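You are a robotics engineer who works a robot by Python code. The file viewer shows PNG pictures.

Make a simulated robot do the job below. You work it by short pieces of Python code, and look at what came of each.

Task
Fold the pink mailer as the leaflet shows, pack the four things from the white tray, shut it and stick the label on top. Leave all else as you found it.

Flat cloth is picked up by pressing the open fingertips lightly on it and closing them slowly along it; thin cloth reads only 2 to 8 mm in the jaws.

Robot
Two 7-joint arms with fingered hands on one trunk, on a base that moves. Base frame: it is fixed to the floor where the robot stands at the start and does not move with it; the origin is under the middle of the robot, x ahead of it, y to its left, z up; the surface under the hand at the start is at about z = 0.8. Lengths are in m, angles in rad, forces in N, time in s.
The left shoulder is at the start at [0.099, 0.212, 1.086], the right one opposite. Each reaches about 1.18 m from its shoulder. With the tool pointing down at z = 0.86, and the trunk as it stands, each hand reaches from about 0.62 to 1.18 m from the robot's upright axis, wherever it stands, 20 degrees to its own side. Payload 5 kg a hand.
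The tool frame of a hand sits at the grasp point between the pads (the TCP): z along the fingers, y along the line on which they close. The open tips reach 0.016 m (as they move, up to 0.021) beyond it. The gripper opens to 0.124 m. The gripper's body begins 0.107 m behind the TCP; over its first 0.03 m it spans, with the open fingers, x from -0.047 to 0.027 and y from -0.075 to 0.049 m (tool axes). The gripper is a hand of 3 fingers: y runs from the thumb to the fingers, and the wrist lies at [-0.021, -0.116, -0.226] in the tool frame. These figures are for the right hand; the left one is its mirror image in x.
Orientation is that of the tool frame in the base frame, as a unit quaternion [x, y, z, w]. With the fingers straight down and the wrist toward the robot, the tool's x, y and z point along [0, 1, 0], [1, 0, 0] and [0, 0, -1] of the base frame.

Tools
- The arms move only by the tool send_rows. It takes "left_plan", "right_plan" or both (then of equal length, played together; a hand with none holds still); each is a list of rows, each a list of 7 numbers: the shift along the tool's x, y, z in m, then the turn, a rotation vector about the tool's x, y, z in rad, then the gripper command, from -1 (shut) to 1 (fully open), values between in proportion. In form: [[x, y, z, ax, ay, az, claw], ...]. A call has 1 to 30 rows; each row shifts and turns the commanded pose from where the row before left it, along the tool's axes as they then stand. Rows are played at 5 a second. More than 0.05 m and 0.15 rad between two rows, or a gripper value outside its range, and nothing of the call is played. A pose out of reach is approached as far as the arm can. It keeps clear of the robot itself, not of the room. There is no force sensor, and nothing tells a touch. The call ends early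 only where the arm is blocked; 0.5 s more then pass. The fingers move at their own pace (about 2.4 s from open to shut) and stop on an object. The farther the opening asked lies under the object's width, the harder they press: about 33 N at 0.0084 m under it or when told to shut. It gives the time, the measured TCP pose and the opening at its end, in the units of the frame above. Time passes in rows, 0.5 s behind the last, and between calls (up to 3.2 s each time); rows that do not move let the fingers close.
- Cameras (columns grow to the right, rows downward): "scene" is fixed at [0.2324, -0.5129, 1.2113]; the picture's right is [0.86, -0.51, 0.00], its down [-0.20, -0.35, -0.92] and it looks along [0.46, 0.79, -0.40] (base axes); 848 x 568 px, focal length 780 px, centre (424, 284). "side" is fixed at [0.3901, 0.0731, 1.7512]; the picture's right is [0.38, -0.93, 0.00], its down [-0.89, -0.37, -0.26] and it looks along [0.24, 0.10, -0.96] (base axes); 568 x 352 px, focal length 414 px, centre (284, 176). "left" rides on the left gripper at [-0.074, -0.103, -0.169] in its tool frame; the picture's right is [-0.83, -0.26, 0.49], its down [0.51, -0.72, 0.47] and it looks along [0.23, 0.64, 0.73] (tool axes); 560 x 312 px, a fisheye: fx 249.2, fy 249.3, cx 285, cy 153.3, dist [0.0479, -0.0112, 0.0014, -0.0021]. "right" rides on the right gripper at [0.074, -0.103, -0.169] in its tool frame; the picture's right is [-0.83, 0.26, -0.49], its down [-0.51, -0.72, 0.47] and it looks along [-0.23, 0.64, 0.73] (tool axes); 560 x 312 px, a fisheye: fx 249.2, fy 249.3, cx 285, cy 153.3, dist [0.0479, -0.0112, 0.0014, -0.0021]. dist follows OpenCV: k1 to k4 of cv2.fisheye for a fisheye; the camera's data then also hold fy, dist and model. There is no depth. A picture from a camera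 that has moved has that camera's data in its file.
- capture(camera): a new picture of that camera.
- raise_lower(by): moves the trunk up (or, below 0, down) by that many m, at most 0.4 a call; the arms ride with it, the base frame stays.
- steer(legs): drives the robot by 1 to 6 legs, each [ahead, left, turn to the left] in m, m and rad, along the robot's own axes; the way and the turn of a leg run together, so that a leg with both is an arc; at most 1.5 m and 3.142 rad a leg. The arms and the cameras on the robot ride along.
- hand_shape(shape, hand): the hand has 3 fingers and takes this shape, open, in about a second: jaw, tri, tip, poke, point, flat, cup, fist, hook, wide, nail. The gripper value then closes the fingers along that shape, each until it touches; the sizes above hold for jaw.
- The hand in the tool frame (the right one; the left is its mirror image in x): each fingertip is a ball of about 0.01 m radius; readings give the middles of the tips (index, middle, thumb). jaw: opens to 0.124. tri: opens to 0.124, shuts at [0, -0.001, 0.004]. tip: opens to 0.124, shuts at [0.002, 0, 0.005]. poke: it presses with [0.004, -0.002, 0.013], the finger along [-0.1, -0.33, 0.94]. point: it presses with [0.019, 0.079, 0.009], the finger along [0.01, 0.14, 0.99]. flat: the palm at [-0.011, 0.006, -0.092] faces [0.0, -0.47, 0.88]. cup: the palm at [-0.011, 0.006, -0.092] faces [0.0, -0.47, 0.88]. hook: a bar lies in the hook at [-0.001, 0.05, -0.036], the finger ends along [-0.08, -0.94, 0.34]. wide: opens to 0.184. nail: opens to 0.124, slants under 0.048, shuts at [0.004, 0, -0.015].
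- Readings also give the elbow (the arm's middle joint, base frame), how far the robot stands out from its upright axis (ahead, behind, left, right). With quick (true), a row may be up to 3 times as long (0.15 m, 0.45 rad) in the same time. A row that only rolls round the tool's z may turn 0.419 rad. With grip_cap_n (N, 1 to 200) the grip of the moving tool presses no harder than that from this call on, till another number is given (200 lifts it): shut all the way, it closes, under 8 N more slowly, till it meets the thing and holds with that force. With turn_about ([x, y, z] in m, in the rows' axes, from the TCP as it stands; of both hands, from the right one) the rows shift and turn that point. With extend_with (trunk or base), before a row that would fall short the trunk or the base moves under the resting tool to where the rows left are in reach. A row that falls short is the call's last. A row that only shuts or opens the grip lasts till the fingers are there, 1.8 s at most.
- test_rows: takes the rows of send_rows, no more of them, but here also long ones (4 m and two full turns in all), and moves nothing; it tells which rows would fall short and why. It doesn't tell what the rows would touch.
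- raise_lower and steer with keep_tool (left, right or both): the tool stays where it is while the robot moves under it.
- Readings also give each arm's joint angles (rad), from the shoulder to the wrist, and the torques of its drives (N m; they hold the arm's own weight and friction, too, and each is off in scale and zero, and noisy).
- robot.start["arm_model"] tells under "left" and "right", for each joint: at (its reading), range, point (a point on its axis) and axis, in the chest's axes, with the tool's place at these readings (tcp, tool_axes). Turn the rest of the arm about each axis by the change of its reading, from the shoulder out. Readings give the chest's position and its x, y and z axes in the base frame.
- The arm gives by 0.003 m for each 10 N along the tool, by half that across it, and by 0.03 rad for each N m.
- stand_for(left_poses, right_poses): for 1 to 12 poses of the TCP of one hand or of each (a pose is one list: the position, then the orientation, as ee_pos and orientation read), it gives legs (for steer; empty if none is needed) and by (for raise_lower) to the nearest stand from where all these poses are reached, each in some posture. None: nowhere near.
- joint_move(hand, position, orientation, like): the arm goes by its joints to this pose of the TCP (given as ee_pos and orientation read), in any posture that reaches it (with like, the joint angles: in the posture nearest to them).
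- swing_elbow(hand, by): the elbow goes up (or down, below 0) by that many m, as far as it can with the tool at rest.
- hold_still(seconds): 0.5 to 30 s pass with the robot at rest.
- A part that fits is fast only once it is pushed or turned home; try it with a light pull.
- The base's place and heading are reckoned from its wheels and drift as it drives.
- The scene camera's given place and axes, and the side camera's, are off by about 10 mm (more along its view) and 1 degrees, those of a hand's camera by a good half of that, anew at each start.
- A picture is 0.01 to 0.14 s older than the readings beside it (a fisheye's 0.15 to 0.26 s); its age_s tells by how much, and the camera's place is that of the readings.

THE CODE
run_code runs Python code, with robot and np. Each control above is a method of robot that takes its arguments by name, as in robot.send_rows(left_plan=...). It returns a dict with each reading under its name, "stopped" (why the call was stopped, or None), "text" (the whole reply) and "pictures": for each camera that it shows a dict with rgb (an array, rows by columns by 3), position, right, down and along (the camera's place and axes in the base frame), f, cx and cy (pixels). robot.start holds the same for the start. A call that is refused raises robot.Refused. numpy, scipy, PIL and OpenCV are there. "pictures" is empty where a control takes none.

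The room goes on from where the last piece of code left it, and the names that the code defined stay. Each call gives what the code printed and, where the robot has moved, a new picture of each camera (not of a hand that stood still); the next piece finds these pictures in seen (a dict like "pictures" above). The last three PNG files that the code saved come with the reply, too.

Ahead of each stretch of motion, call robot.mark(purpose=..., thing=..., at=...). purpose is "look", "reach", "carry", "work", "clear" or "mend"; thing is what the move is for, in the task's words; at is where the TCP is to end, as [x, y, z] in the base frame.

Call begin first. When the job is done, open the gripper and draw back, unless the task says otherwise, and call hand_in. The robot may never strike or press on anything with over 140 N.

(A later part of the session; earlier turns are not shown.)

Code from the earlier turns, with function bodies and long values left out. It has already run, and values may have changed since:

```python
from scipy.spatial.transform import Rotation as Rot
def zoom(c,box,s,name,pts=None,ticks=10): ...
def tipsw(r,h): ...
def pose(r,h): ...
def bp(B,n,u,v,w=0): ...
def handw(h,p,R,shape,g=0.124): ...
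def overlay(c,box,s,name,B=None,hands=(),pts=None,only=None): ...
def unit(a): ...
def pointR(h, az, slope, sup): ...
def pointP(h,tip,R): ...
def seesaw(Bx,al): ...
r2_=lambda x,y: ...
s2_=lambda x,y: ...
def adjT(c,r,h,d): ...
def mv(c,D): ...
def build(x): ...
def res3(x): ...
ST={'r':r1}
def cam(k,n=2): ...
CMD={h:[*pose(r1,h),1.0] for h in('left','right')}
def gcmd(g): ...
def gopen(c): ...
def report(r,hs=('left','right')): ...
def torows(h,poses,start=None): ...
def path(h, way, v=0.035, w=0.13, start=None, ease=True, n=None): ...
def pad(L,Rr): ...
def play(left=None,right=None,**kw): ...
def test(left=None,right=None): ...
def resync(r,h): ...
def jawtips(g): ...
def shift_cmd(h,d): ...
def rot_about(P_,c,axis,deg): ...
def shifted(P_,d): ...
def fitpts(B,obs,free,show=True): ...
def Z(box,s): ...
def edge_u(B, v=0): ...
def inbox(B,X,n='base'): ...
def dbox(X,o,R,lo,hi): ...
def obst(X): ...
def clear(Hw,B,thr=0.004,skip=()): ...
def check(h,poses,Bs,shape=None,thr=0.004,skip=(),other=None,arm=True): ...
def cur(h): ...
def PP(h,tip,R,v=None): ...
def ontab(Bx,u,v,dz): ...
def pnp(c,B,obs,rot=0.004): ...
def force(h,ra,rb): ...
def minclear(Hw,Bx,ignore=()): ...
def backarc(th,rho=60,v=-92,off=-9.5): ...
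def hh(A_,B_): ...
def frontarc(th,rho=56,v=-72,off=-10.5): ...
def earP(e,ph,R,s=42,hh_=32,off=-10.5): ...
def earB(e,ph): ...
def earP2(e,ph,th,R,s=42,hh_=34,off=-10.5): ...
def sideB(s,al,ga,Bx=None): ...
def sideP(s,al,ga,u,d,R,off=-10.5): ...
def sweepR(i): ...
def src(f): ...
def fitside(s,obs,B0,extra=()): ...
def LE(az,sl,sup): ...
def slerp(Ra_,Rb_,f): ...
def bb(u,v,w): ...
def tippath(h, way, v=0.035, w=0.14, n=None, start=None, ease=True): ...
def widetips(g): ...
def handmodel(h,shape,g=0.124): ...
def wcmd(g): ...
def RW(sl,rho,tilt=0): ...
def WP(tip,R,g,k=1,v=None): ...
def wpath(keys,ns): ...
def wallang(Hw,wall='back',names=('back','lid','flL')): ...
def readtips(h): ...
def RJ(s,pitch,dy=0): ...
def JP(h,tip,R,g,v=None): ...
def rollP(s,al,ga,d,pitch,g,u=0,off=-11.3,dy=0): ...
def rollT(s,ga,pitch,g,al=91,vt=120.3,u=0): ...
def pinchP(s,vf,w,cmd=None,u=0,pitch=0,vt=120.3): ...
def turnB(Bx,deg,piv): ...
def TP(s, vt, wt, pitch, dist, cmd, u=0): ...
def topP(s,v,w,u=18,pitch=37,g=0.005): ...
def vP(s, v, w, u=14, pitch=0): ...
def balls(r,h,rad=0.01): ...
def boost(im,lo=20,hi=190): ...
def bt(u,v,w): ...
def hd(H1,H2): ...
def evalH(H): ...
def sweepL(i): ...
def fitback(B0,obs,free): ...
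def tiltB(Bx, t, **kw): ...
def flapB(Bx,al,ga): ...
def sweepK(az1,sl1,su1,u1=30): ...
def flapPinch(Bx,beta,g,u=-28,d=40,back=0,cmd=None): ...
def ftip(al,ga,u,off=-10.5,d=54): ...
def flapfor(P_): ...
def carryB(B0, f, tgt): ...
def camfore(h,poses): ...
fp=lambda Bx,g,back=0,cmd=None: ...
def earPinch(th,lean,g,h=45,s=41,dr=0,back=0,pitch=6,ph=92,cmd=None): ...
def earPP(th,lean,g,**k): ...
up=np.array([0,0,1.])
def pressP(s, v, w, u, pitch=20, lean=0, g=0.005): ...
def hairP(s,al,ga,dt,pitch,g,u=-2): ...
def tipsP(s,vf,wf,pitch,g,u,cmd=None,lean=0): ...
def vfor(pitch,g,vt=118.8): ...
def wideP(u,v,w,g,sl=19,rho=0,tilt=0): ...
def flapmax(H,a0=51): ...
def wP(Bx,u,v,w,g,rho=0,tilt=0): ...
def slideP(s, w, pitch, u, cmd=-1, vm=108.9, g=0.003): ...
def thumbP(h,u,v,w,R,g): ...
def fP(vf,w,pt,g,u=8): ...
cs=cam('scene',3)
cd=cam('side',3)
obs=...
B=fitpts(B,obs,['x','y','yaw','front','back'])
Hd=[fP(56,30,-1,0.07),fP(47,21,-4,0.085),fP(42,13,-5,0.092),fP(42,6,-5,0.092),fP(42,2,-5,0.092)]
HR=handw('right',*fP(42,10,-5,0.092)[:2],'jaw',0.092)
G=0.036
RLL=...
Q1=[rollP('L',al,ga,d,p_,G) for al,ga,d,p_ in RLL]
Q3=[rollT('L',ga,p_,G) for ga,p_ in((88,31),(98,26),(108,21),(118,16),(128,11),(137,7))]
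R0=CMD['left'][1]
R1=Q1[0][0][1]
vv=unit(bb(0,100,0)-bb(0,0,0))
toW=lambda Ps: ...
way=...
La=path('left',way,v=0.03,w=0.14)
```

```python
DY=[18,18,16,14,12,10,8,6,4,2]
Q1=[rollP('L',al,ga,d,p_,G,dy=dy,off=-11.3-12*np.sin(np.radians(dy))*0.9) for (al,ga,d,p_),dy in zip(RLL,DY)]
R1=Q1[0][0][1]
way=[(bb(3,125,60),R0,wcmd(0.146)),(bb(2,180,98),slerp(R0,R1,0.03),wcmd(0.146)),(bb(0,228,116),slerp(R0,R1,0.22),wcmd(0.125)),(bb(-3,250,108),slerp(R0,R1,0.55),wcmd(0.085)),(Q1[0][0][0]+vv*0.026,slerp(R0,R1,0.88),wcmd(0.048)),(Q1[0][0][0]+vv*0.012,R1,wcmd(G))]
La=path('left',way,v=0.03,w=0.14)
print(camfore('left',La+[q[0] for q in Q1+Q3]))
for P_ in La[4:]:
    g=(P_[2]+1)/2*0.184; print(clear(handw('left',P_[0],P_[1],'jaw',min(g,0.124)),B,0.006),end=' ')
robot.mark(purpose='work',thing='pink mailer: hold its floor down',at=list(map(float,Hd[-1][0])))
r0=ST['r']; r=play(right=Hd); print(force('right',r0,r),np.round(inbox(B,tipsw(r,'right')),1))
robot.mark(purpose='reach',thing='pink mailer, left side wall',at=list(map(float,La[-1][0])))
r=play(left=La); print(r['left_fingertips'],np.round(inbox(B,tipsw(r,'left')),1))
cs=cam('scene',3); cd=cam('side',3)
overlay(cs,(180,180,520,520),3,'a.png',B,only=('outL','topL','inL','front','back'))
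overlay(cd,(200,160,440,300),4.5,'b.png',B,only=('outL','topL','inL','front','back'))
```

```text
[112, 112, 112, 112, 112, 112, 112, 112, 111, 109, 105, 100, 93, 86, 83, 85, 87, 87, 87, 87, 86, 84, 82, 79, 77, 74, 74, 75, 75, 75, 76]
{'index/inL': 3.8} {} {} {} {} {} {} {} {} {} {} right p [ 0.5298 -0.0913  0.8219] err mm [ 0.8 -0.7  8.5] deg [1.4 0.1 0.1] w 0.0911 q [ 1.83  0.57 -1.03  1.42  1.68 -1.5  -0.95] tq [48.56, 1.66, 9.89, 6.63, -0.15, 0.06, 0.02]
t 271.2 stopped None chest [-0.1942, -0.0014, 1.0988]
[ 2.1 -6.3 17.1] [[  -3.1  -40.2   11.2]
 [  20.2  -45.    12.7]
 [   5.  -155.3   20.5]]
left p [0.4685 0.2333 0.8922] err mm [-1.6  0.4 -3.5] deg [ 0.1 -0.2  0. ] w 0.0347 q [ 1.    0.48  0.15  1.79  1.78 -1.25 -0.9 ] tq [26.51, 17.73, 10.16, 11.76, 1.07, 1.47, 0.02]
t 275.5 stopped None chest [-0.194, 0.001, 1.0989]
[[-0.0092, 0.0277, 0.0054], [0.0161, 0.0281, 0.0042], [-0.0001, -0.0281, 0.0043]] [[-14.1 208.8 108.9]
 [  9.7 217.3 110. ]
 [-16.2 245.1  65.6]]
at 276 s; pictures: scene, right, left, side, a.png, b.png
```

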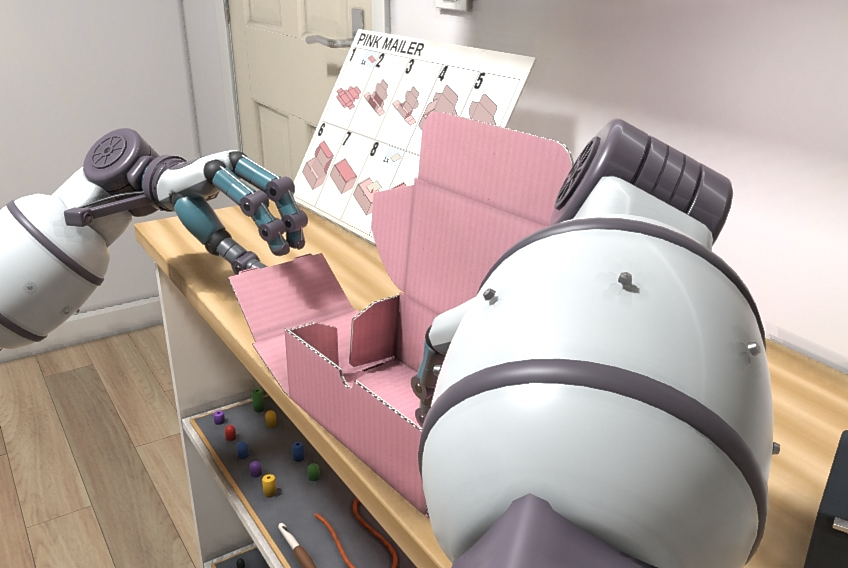

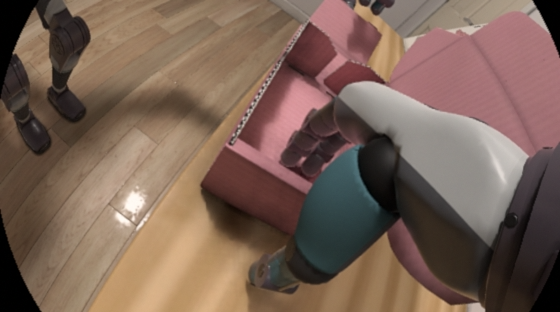

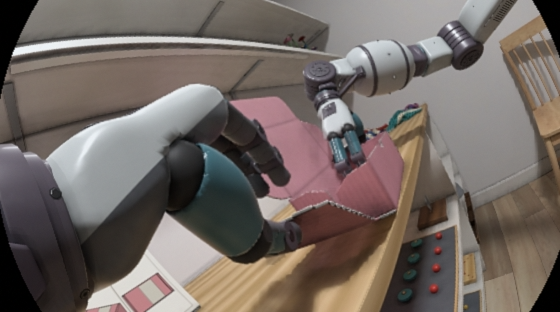

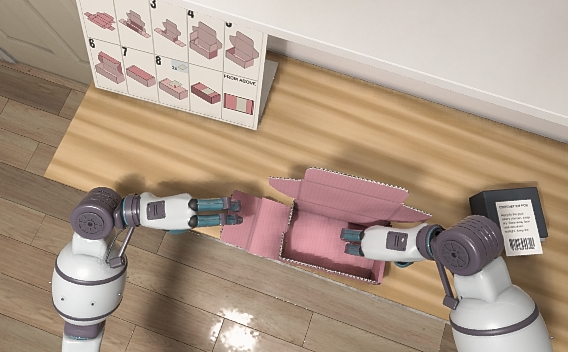

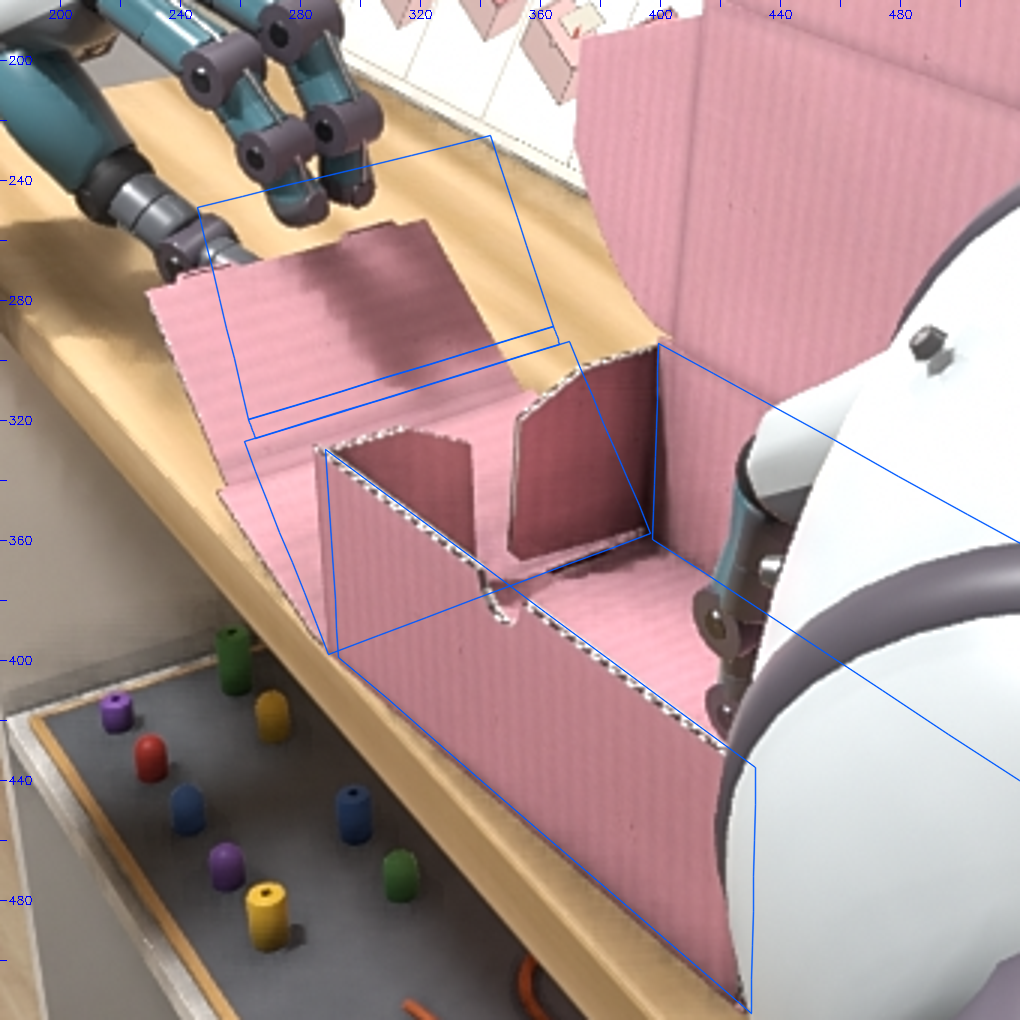

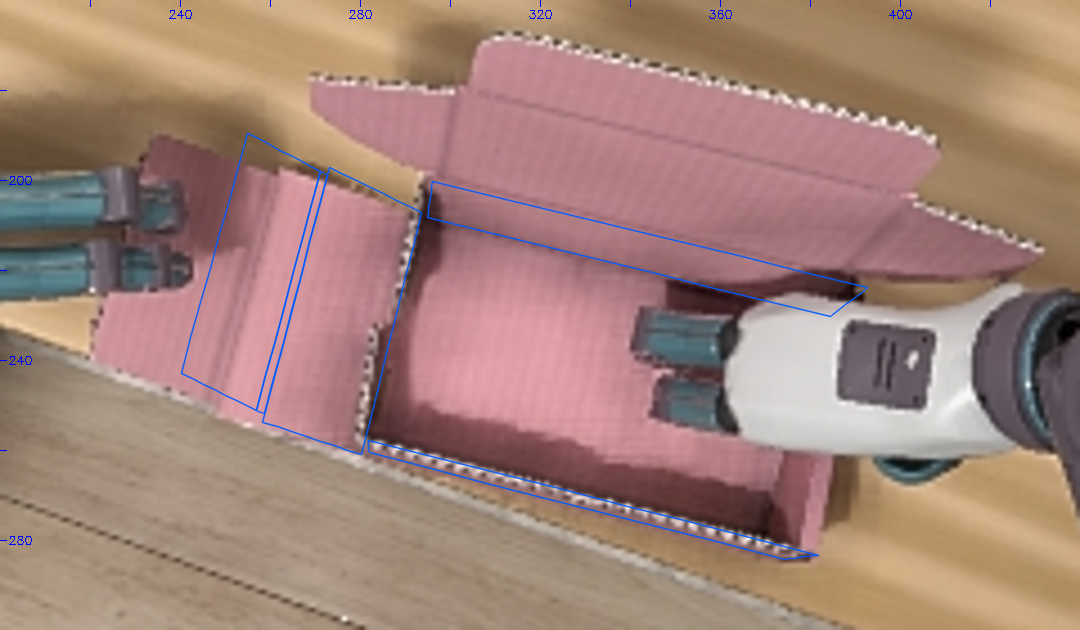

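```python
za=Z((180,180),3); zb=Z((200,160),4.5)
obs=[(cs,'front',(-134.5,105),za(316,447)),(cs,'back',(134.7,105),za(662,343)),(cs,'base',(60.5,104),za(660,540)),(cs,'base',(-61.3,-105),za(745,1005)),
(cs,'inL',(-55.5,258.5),za(146,292)),(cs,'inL',(55.5,258.5),za(425,221)),(cs,'outL',(-63,182),za(219,491)),(cs,'ebL',(64,162.5),za(512,556)),
(cd,'front',(-134.5,105),zb(361,440)),(cd,'back',(134.7,105),zb(424,178)),(cd,'front',(-134.5,-105),zb(805,553)),(cd,'lid',(253.5,-96.7),zb(914,197)),(cd,'lid',(253.5,96.7),zb(457,91)),
(cd,'inL',(-55.5,258.5),zb(92,356)),(cd,'inL',(55.5,258.5),zb(157,135)),(cd,'outL',(63,182),zb(281,168))]
B=fitpts(B,obs,['x','y','yaw','front','back','lid','outL','inL','ebL'])
overlay(cs,(180,180,520,520),3,'a.png',B,only=('outL','topL','inL','front','back','ebL','efL'))
print(np.round(inbox(B,[bp(B,'inL',0,262),bp(B,'inL',0,188.5)])),np.round(inbox(B,tipsw(r,'left')),1))
print('ear top corner',np.round(inbox(B,[bp(B,'ebL',131,139),bp(B,'efL',-131,139)]),1))
```

```text
{'x': 0.5123, 'y': 0.0085, 'yaw': 7.9, 'front': 89.3, 'back': 84.1, 'lid': 0.5, 'outL': 22.7, 'inL': 11.2, 'ebL': 88.8} res [0.2 2.2 4.  0.5 1.3 0.5 0.4 2.6 0.2 2.  1.4 1.  0.6 0.2 1.1 1. ]
[[  0. 238.  80.]
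 [  0. 182.  32.]] [[-14.8 205.6 108.9]
 [  9.1 214.  110. ]
 [-16.8 241.9  65.6]]
ear top corner [[ 34.7 105.7  72.8]
 [-28.2 107.5  70.1]]
at 276 s; pictures: a.png
```

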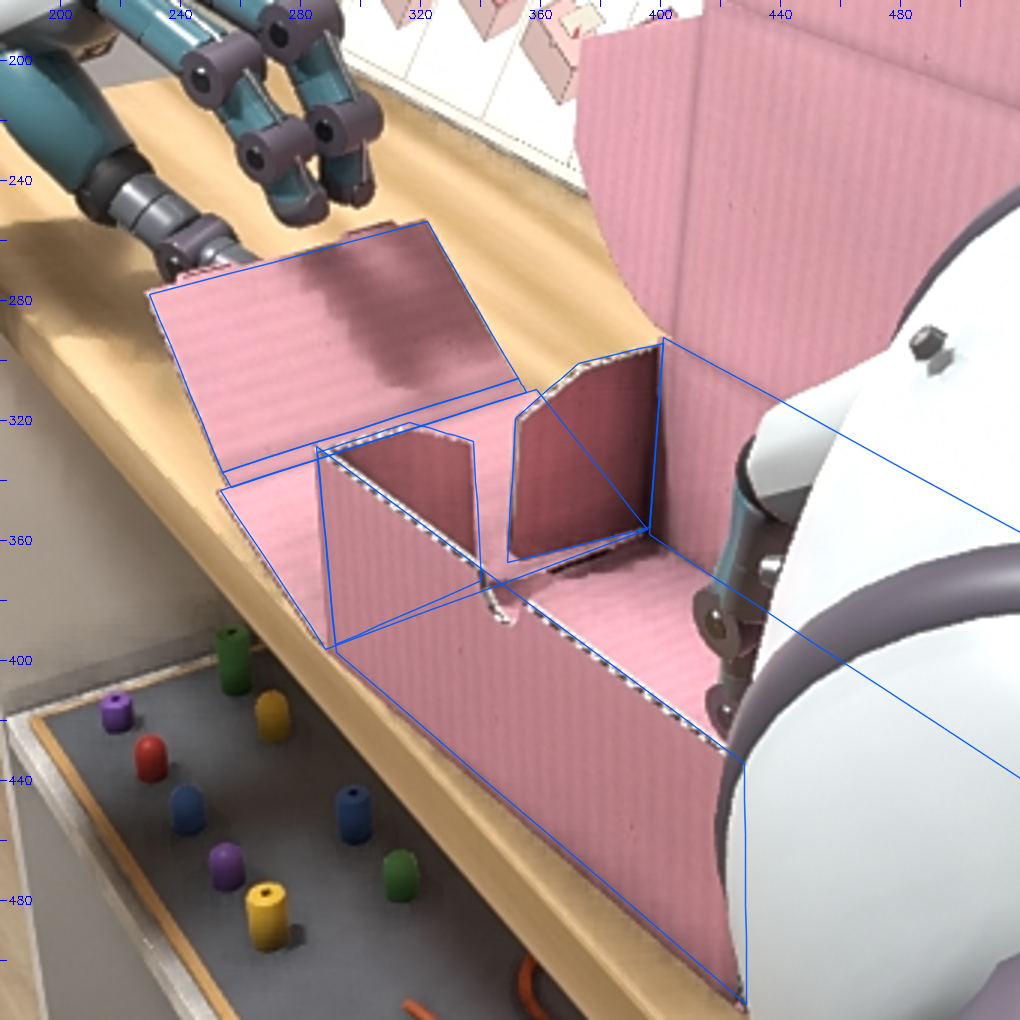

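```python
B.update(topL=9,inL=9.2); HR=handw('right',*pose(r,'right'),'jaw',0.091)
RLL=[(23,18,64,52,18),(30,19,64,52,18),(39,20,64,52,18),(49,21,63,52,18),(59,22,61,52,18),(69,23,58,51,16),(79,24,54,49,14),(87,26,50,47,12),(91,32,45,44,9),(91,45,41,40,6),(91,60,37,37,4),(91,74,33,34,2)]
Q1=[rollP('L',al,ga,d,p_,G,dy=dy,off=-11.3-12*np.sin(np.radians(dy))*0.9) for (al,ga,d,p_,dy) in RLL]
Q3=[rollT('L',ga,p_,G) for ga,p_ in((88,31),(98,26),(108,21),(118,16),(128,11),(137,7))]
Rr=Q1[0][0][1]; p1=Q1[0][0][0]; p0=CMD['left'][0]
print(np.round(inbox(B,[p0,p1])))
Lb=[(p0+vv*0.02-up*0.001,Rr,gcmd(G)),(p0+vv*0.045-up*0.012,Rr,gcmd(G)),(p1+vv*0.024+up*0.008,Rr,gcmd(G)),(p1+vv*0.012-up*0.003,Rr,gcmd(G))]
for P_,Bx in [(P_,B) for P_ in Lb]+[q[:2] for q in Q1+Q3]:
    print(np.round(inbox(B,P_[0]+(jawtips(G)*[-1,1,1])@P_[1].T)).ravel(),clear(handw('left',P_[0],P_[1],'jaw',G),Bx,0.008))
allP=Lb+[q[0] for q in Q1+Q3]
check('left',allP,None,shape='jaw',other=HR,thr=0.02); print(camfore('left',allP))
```

```text
[[-11. 228.  94.]
 [-10. 258.  44.]]
[-12. 226. 111.  11. 233. 112. -15. 261.  68.] {}
[-12. 251. 100.  11. 258. 101. -15. 286.  57.] {}
[-11. 260.  71.  12. 267.  72. -15. 296.  27.] {}
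[-11. 248.  60.  11. 255.  61. -15. 284.  16.] {'thumb/table': 6.6}
[-11. 236.  63.  11. 243.  64. -15. 272.  19.] {'index/inL': -2.5, 'middle/inL': 2.6}
[-11. 227.  79.  11. 234.  80. -15. 262.  35.] {'index/inL': -1.6, 'middle/inL': 4.1}
[-11. 212.  98.  11. 219.  99. -15. 247.  54.] {'index/inL': -0.5, 'middle/inL': 5.8}
[-11. 192. 115.  11. 199. 116. -15. 227.  71.] {'index/inL': -0.0, 'middle/inL': 6.3}
[-11. 169. 127.  11. 176. 127. -15. 205.  83.] {'index/inL': -0.3, 'middle/inL': 6.6}
[-12. 145. 133.  12. 151. 134. -14. 181.  90.] {'index/inL': -0.4, 'middle/inL': 5.9}
[-12. 121. 134.  12. 127. 135. -13. 159.  92.] {'index/inL': -0.3, 'middle/inL': 5.1}
[-12. 102. 131.  12. 106. 131. -12. 141.  90.] {'index/inL': -0.2, 'middle/inL': 4.3}
[-12.  90. 124.  12.  93. 125. -10. 131.  86.] {'index/inL': -0.1, 'middle/inL': 3.1}
[-12.  83. 117.  12.  85. 117.  -9. 127.  81.] {'index/inL': -0.0, 'middle/inL': 1.9}
[-12.  77. 107.  12.  78. 108.  -7. 122.  74.] {'index/inL': -0.0, 'middle/inL': 1.1, 'thumb/outL': 3.6, 'thumb/topL': 3.6, 'thumb/inL': 7.6}
[-12.  74.  98.  12.  74.  99.  -6. 121.  67.] {'index/inL': -0.2, 'middle/inL': 0.5, 'thumb/efL': 4.1, 'thumb/outL': 2.4, 'thumb/topL': 3.8}
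[-12.  72.  90.  12.  71.  90.  -4. 120.  61.] {'index/inL': -0.5, 'middle/inL': 0.1, 'thumb/efL': 0.8, 'thumb/outL': 1.4, 'thumb/topL': 6.4}
[-12.  70.  84.  12.  69.  84.  -4. 120.  60.] {'index/inL': -0.5, 'middle/inL': 0.1, 'thumb/efL': 0.3, 'thumb/outL': 1.3, 'thumb/topL': 7.0}
[-12.  68.  77.  12.  67.  78.  -4. 120.  57.] {'index/inL': -0.5, 'middle/inL': 0.1, 'thumb/efL': -0.3, 'thumb/ebL': 8.0, 'thumb/outL': 1.3, 'thumb/topL': 7.4}
[-12.  66.  70.  12.  66.  70.  -4. 120.  55.] {'index/inL': -0.6, 'middle/inL': 0.2, 'thumb/efL': -0.5, 'thumb/ebL': 7.8, 'thumb/outL': 1.3, 'thumb/topL': 7.5}
[-12.  65.  61.  12.  64.  61.  -4. 120.  51.] {'index/inL': -0.6, 'middle/inL': 0.2, 'thumb/efL': -0.5, 'thumb/ebL': 7.5, 'thumb/outL': 1.2, 'thumb/topL': 7.6}
[-12.  65.  52.  12.  64.  52.  -4. 120.  45.] {'index/inL': -0.6, 'middle/inL': 0.2, 'thumb/efL': -0.5, 'thumb/ebL': 7.1, 'thumb/outL': 1.1, 'thumb/topL': 6.8}
left 22 {'thumb/table': (6.6, 3)}
   q range [ 0.94  0.44 -0.54  1.65  1.46 -1.57 -1.02] [ 1.51  0.53  0.22  1.83  1.85 -1.2  -0.66]
[83, 80, 77, 78, 79, 81, 84, 87, 90, 90, 90, 89, 86, 83, 80, 78, 75, 75, 76, 76, 76, 76]
at 276 s; pictures: none, as the robot has not moved
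```

```python
Lb[3]=(p1+vv*0.012+up*0.000,Rr,gcmd(G))
robot.mark(purpose='reach',thing='pink mailer, left side wall',at=list(map(float,p1)))
r=play(left=toW(Lb))
robot.mark(purpose='work',thing='pink mailer, left side wall: raise it and roll the inner wall in',at=list(map(float,Q1[-1][0][0])))
r=play(left=toW([q[0] for q in Q1])); print(r['left_fingertips'],np.round(inbox(B,tipsw(r,'left')),1),np.round(inbox(B,tipsw(r,'right')),1))
cs=cam('scene',3); cd=cam('side',3); cl=cam('left',2)
overlay(cs,(220,180,520,480),3.4,'a.png',Q1[-1][1],only=('outL','topL','inL','front','back'))
overlay(cd,(200,160,440,300),4.5,'b.png',Q1[-1][1],only=('outL','topL','inL','front','back'))
```

```text
left p [0.4663 0.2749 0.8442] err mm [ 1.3  0.  -1.7] deg [0.  0.  0.2] w 0.0349 q [ 0.94  0.48  0.2   1.71  1.83 -1.3  -1.02] tq [25.76, 20.8, 10.01, 12.35, 1.13, 1.04, 0.09]
t 276.9 stopped None chest [-0.1941, 0.0009, 1.099]
left p [0.494  0.1062 0.8876] err mm [ 0.3 -0.8 -1.1] deg [ 0.2 -0.1  0.3] w 0.0363 q [ 1.3   0.45 -0.21  1.67  1.64 -1.43 -0.8 ] tq [32.83, 10.48, 11.53, 10.1, 0.55, 0.92, 0.03]
t 279.8 stopped None chest [-0.1944, 0.0002, 1.0973]
[[-0.0081, 0.0278, 0.0038], [0.0153, 0.0288, 0.0048], [0.0, -0.0292, 0.0042]] [[-11.8  73.8  98.1]
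 [ 11.7  73.4  97.9]
 [ -5.6 121.2  66. ]] [[  -7.   -44.9   11.9]
 [  17.9  -45.    12.2]
 [   2.6 -156.8   20.7]]
at 280 s; pictures: scene, left, side, a.png, b.png
```

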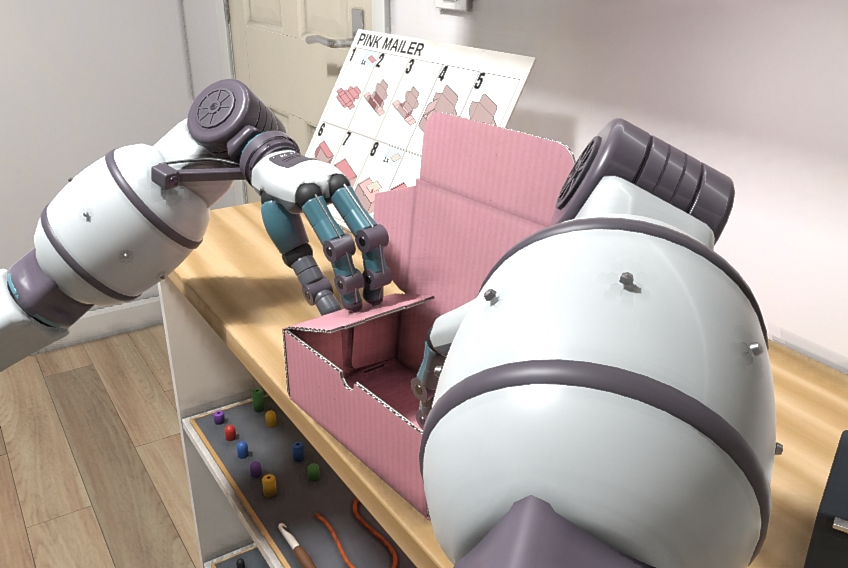

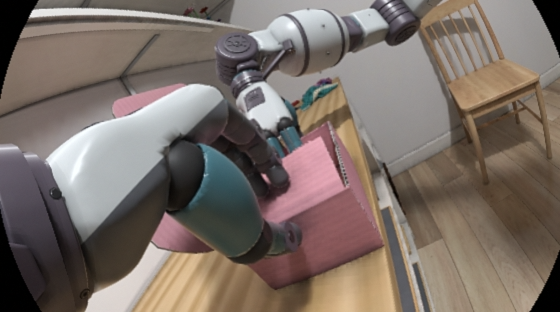

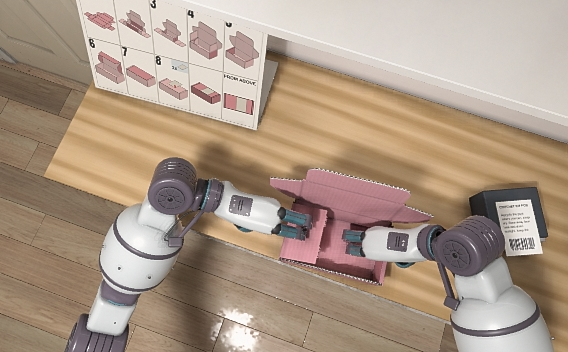

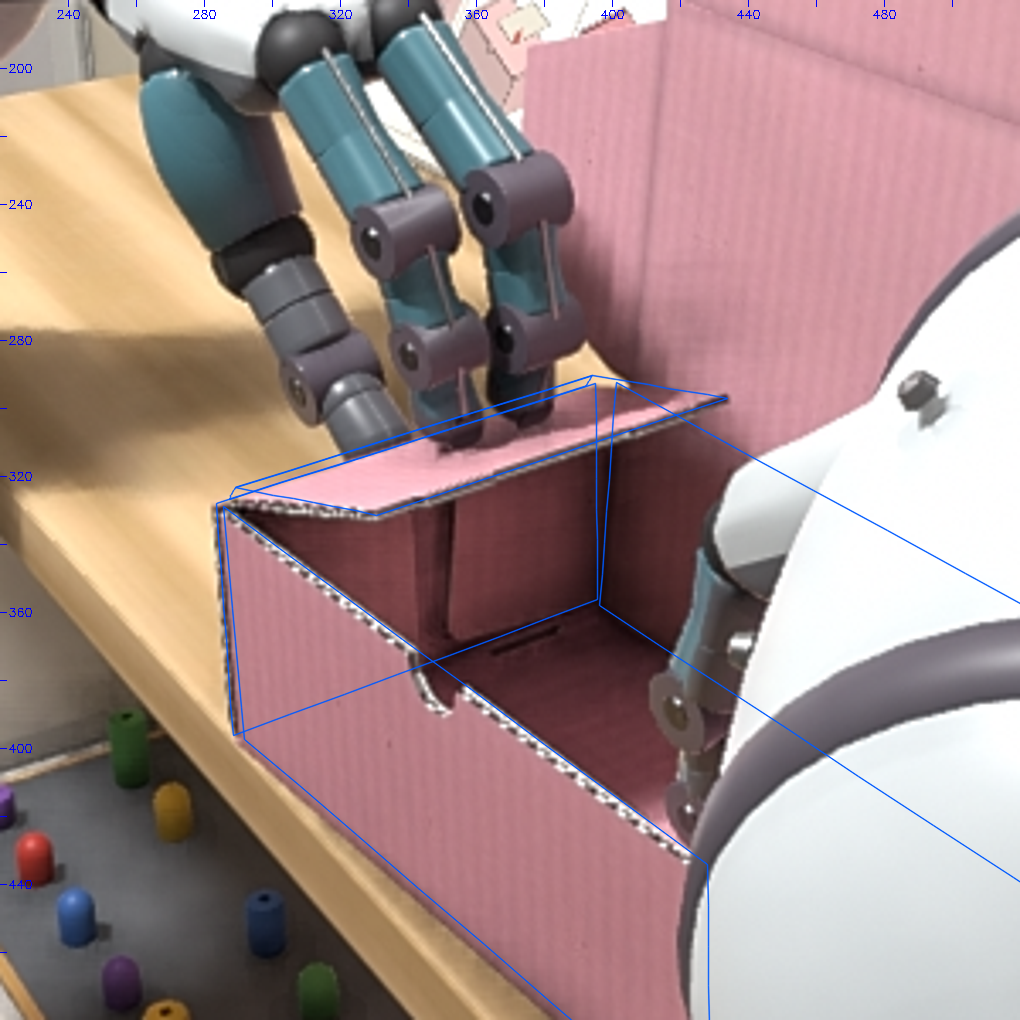

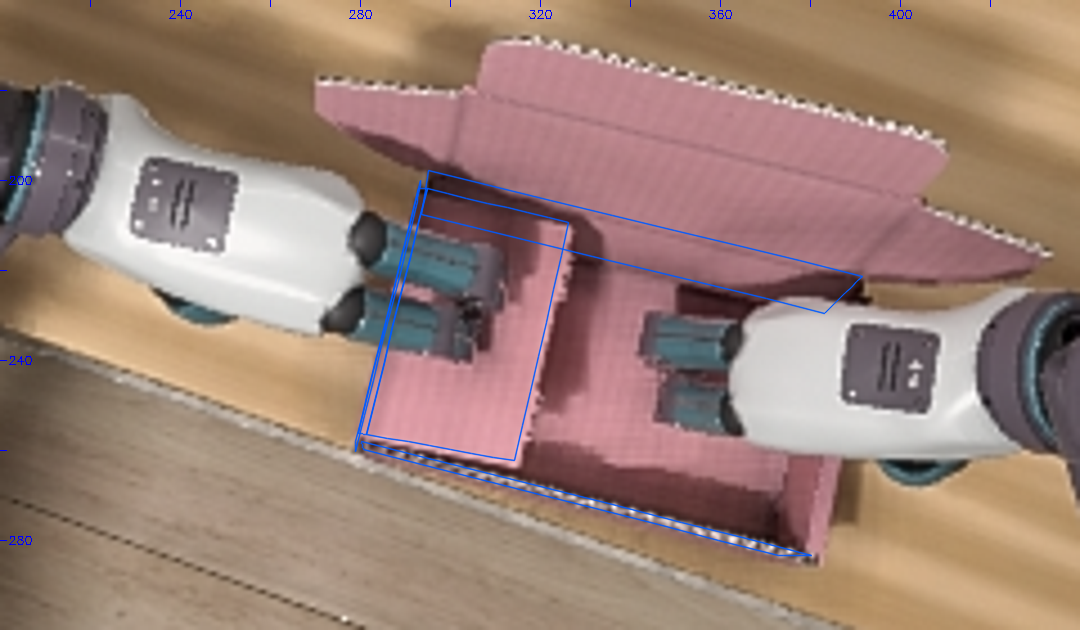

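```python
Q4=[pinchP('L',a,b,pitch=p_) for a,b,p_ in((68.6,43,6),(73.4,37.5,5),(78.5,33,5),(84,29.5,5),(89,27,5),(92,26,5))]
Q5=[pinchP('L',94,w_,cmd=-1,pitch=5,vt=118.5) for w_ in (25,24,23,21,16,11,6,3)]
allP=[q[0] for q in Q3]+Q4+Q5
check('left',allP,dict(B,outL=90,topL=90,inL=90),shape='jaw',other=HR,thr=0.006,skip=('inL','outL','topL','efL','ebL','base')); print(camfore('left',allP))
robot.mark(purpose='work',thing='pink mailer, left inner wall: roll it in against the ears and press it down',at=list(map(float,Q4[-1][0])))
r0=ST['r']
r=play(left=toW([q[0] for q in Q3]+Q4+Q5[:3])); print(r['left_fingertips'],np.round(inbox(B,tipsw(r,'left')),1),force('left',r0,r))
cs=cam('scene',3); cd=cam('side',3); cr=cam('right',3)
B.update(outL=90,topL=90,inL=90)
overlay(cs,(260,260,460,440),5.4,'a.png',None)
overlay(cs,(260,260,460,440),5.4,'b.png',B,only=('outL','topL','inL','front','back'))
```

```text
left 20 {'thumb/table': (-7.9, 19), 'index/table': (-6.6, 19), 'middle/table': (-6.3, 19)}
   q range [ 1.33  0.46 -0.67  1.65  1.45 -1.58 -0.81] [ 1.53  0.62 -0.24  1.66  1.64 -1.45 -0.66]
[74, 74, 75, 75, 75, 76, 76, 76, 77, 77, 77, 78, 78, 78, 79, 79, 80, 80, 80, 81]
left p [0.4945 0.1141 0.831 ] err mm [0.8 0.8 2.4] deg [-0.3 -0.5 -0.1] w 0.0231 q [ 1.46  0.51 -0.48  1.65  1.4  -1.61 -0.7 ] tq [29.71, 10.08, 10.86, 7.09, -0.27, -1.12, -0.08]
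t 283.5 stopped None chest [-0.1947, 0.0004, 1.0973]
[[-0.0073, 0.0206, 0.0034], [0.0152, 0.0197, 0.0038], [-0.0004, -0.015, 0.0014]] [[-10.4  86.2  27.7]
 [ 12.1  87.1  27.4]
 [ -3.5 121.9  26.4]] [ 3.1 -4.8  5.4]
at 284 s; pictures: scene, left, side, a.png, b.png
```

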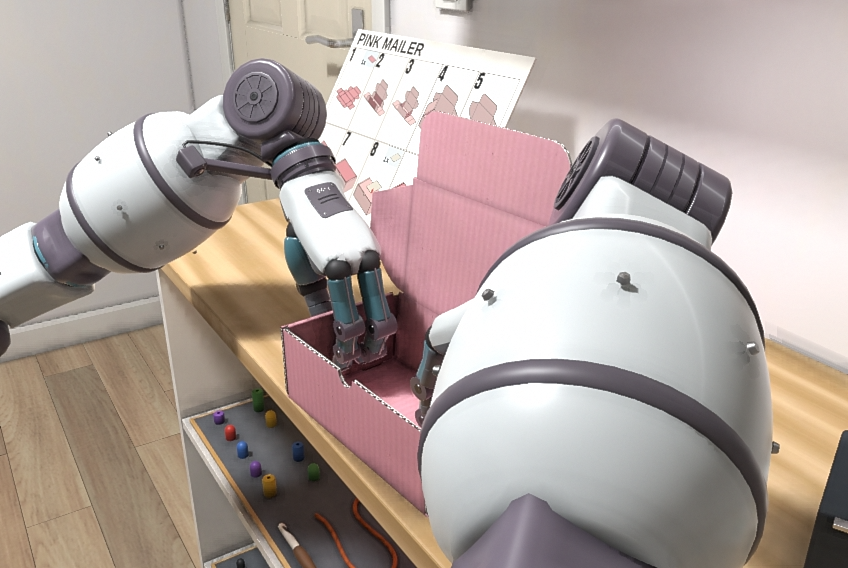

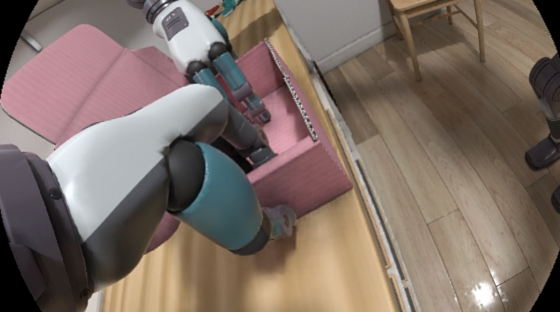

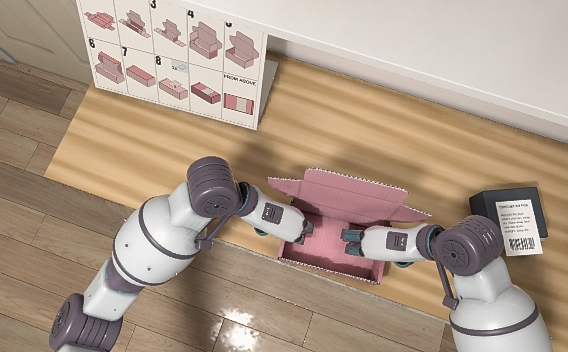

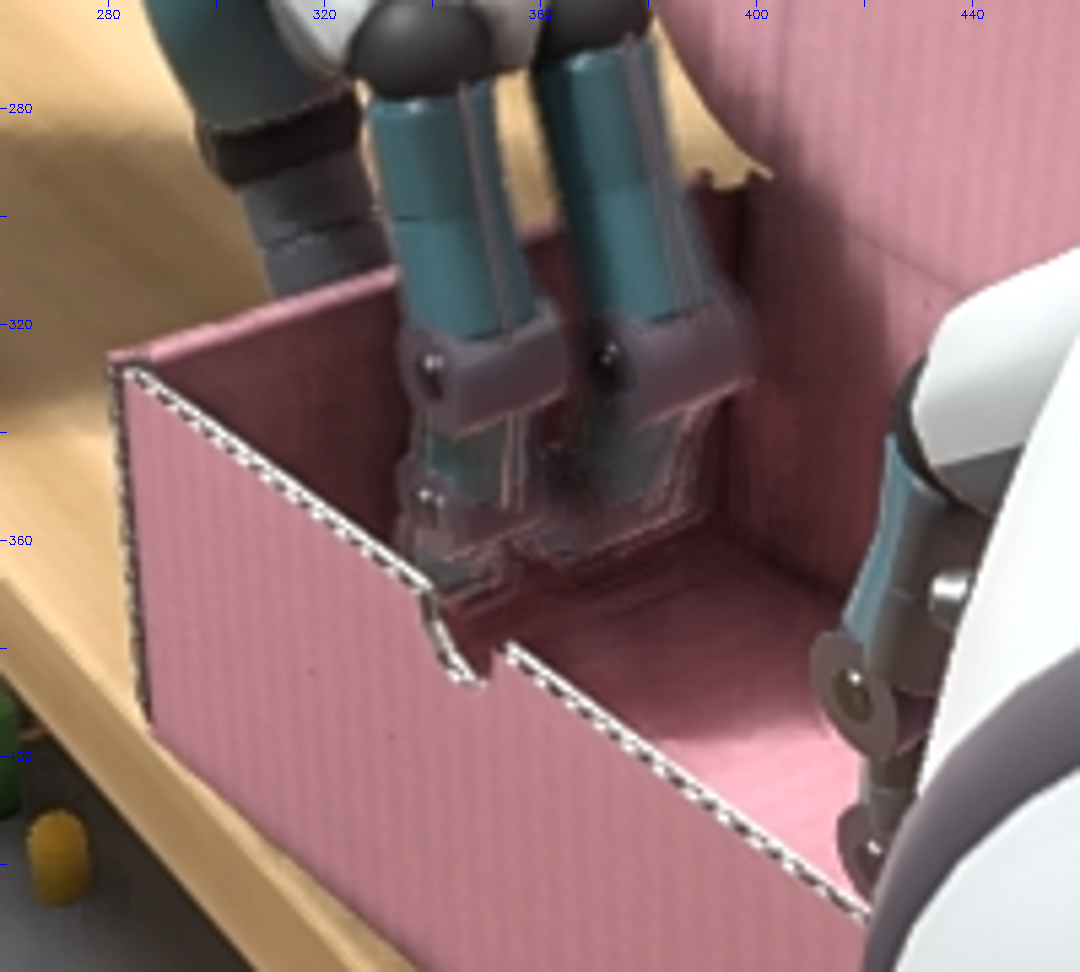

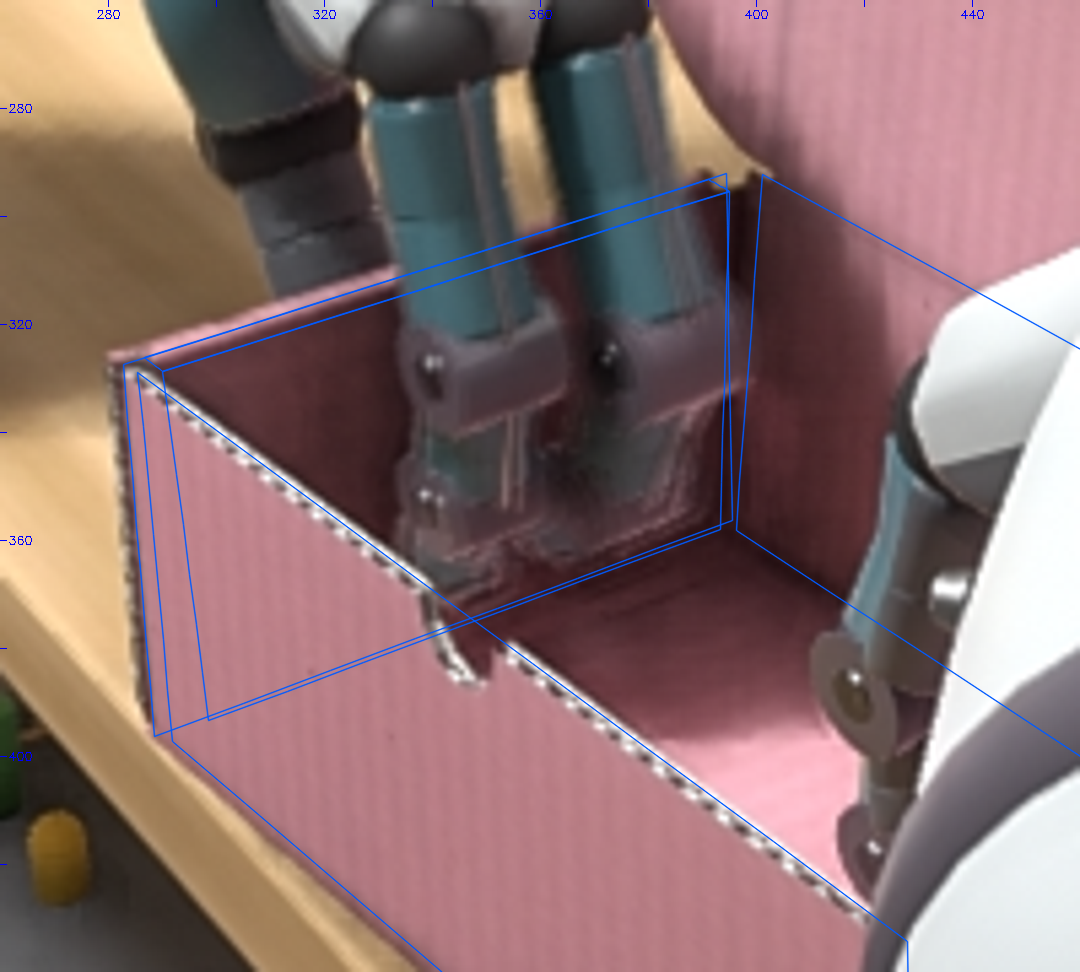

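```python
cs=cam('scene',4); cr=cam('right',3); cl=cam('left',3)
im=zoom(boost(cs['rgb']),(270,270,430,420),6.5,'a.png')
zoom(cl,(220,110,380,240),6,'b.png')
zoom(boost(cr['rgb']),(240,0,400,130),6,'c.png')
```

```text
at 284 s; pictures: a.png, b.png, c.png
```

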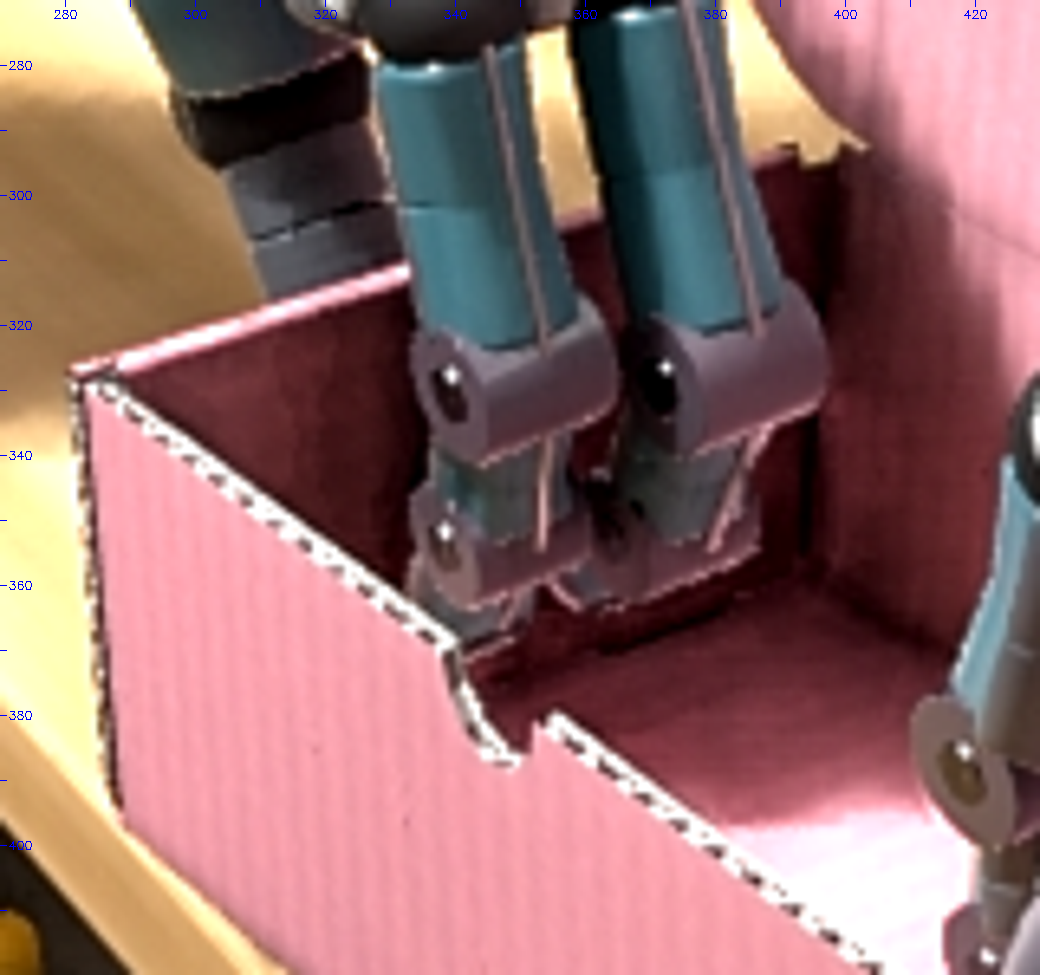

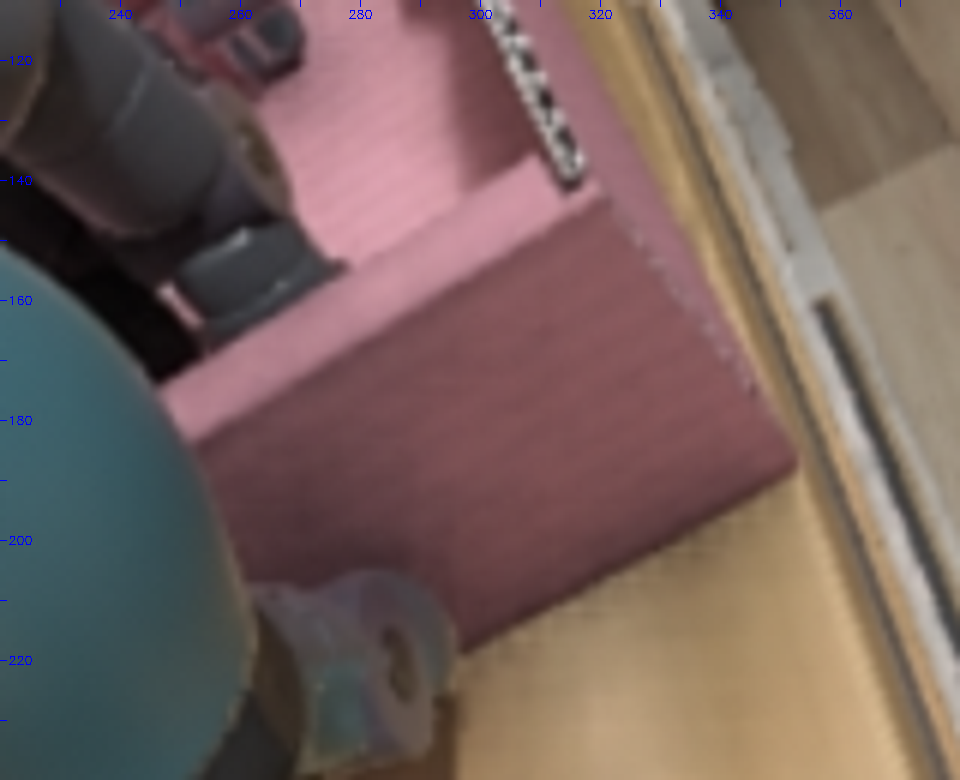

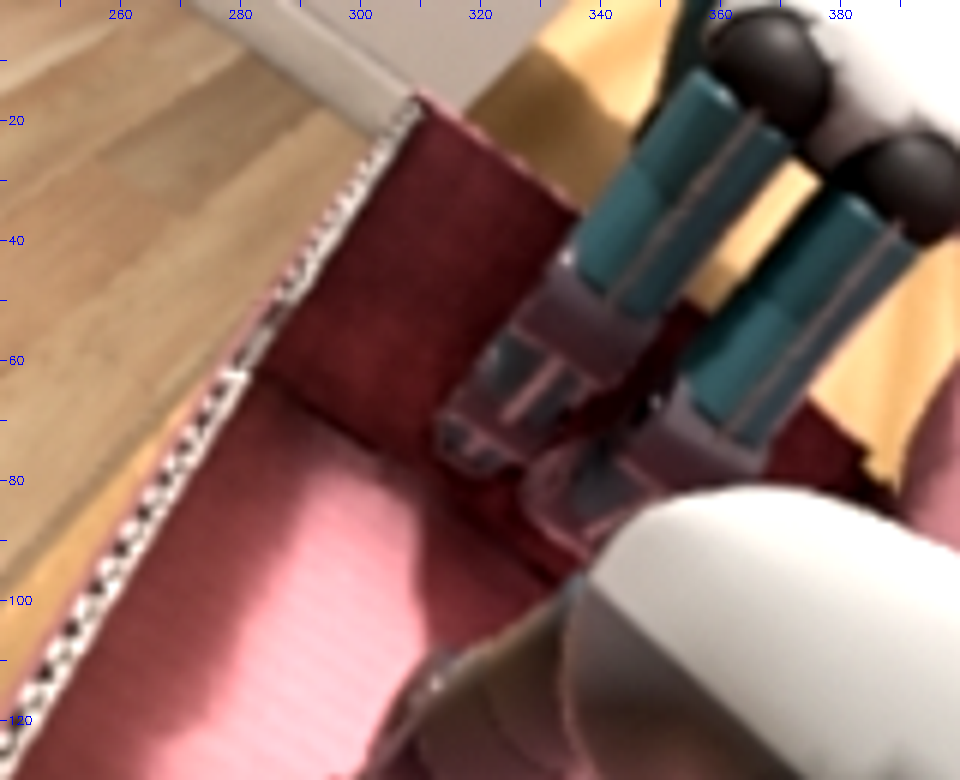

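```python
robot.mark(purpose='work',thing='pink mailer, left inner wall: press the tabs home',at=list(map(float,Q5[-1][0])))
r=play(left=toW(Q5[4:])); print(r['left_fingertips'],np.round(inbox(B,tipsw(r,'left')),1),force('left',r0,r))
cs=cam('scene',4); cr=cam('right',3); cl=cam('left',3)
im=zoom(boost(cs['rgb']),(270,270,430,420),6.5,'a.png')
zoom(cl,(220,110,380,240),6,'b.png')
zoom(boost(cr['rgb']),(240,0,400,130),6,'c.png')
```

```text
left p [0.4944 0.1162 0.8276] err mm [ 0.7  2.9 19. ] deg [-0.6 -1.1 -0. ] w 0.0157 q [ 1.45  0.51 -0.48  1.65  1.4  -1.6  -0.72] tq [10.13, 4.56, -5.12, 2.49, -1.4, -2.37, -0.35]
t 285.6 stopped None chest [-0.1973, -0.0008, 1.0986]
[[-0.0085, 0.0138, 0.0032], [0.0156, 0.0151, 0.003], [0.0001, -0.0093, -0.0006]] [[-11.4  95.1  23.8]
 [ 12.7  93.8  24.6]
 [ -2.8 118.5  25.5]] [ 4.2  8.1 35.2]
at 286 s; pictures: scene, left, side, a.png, b.png, c.png
```

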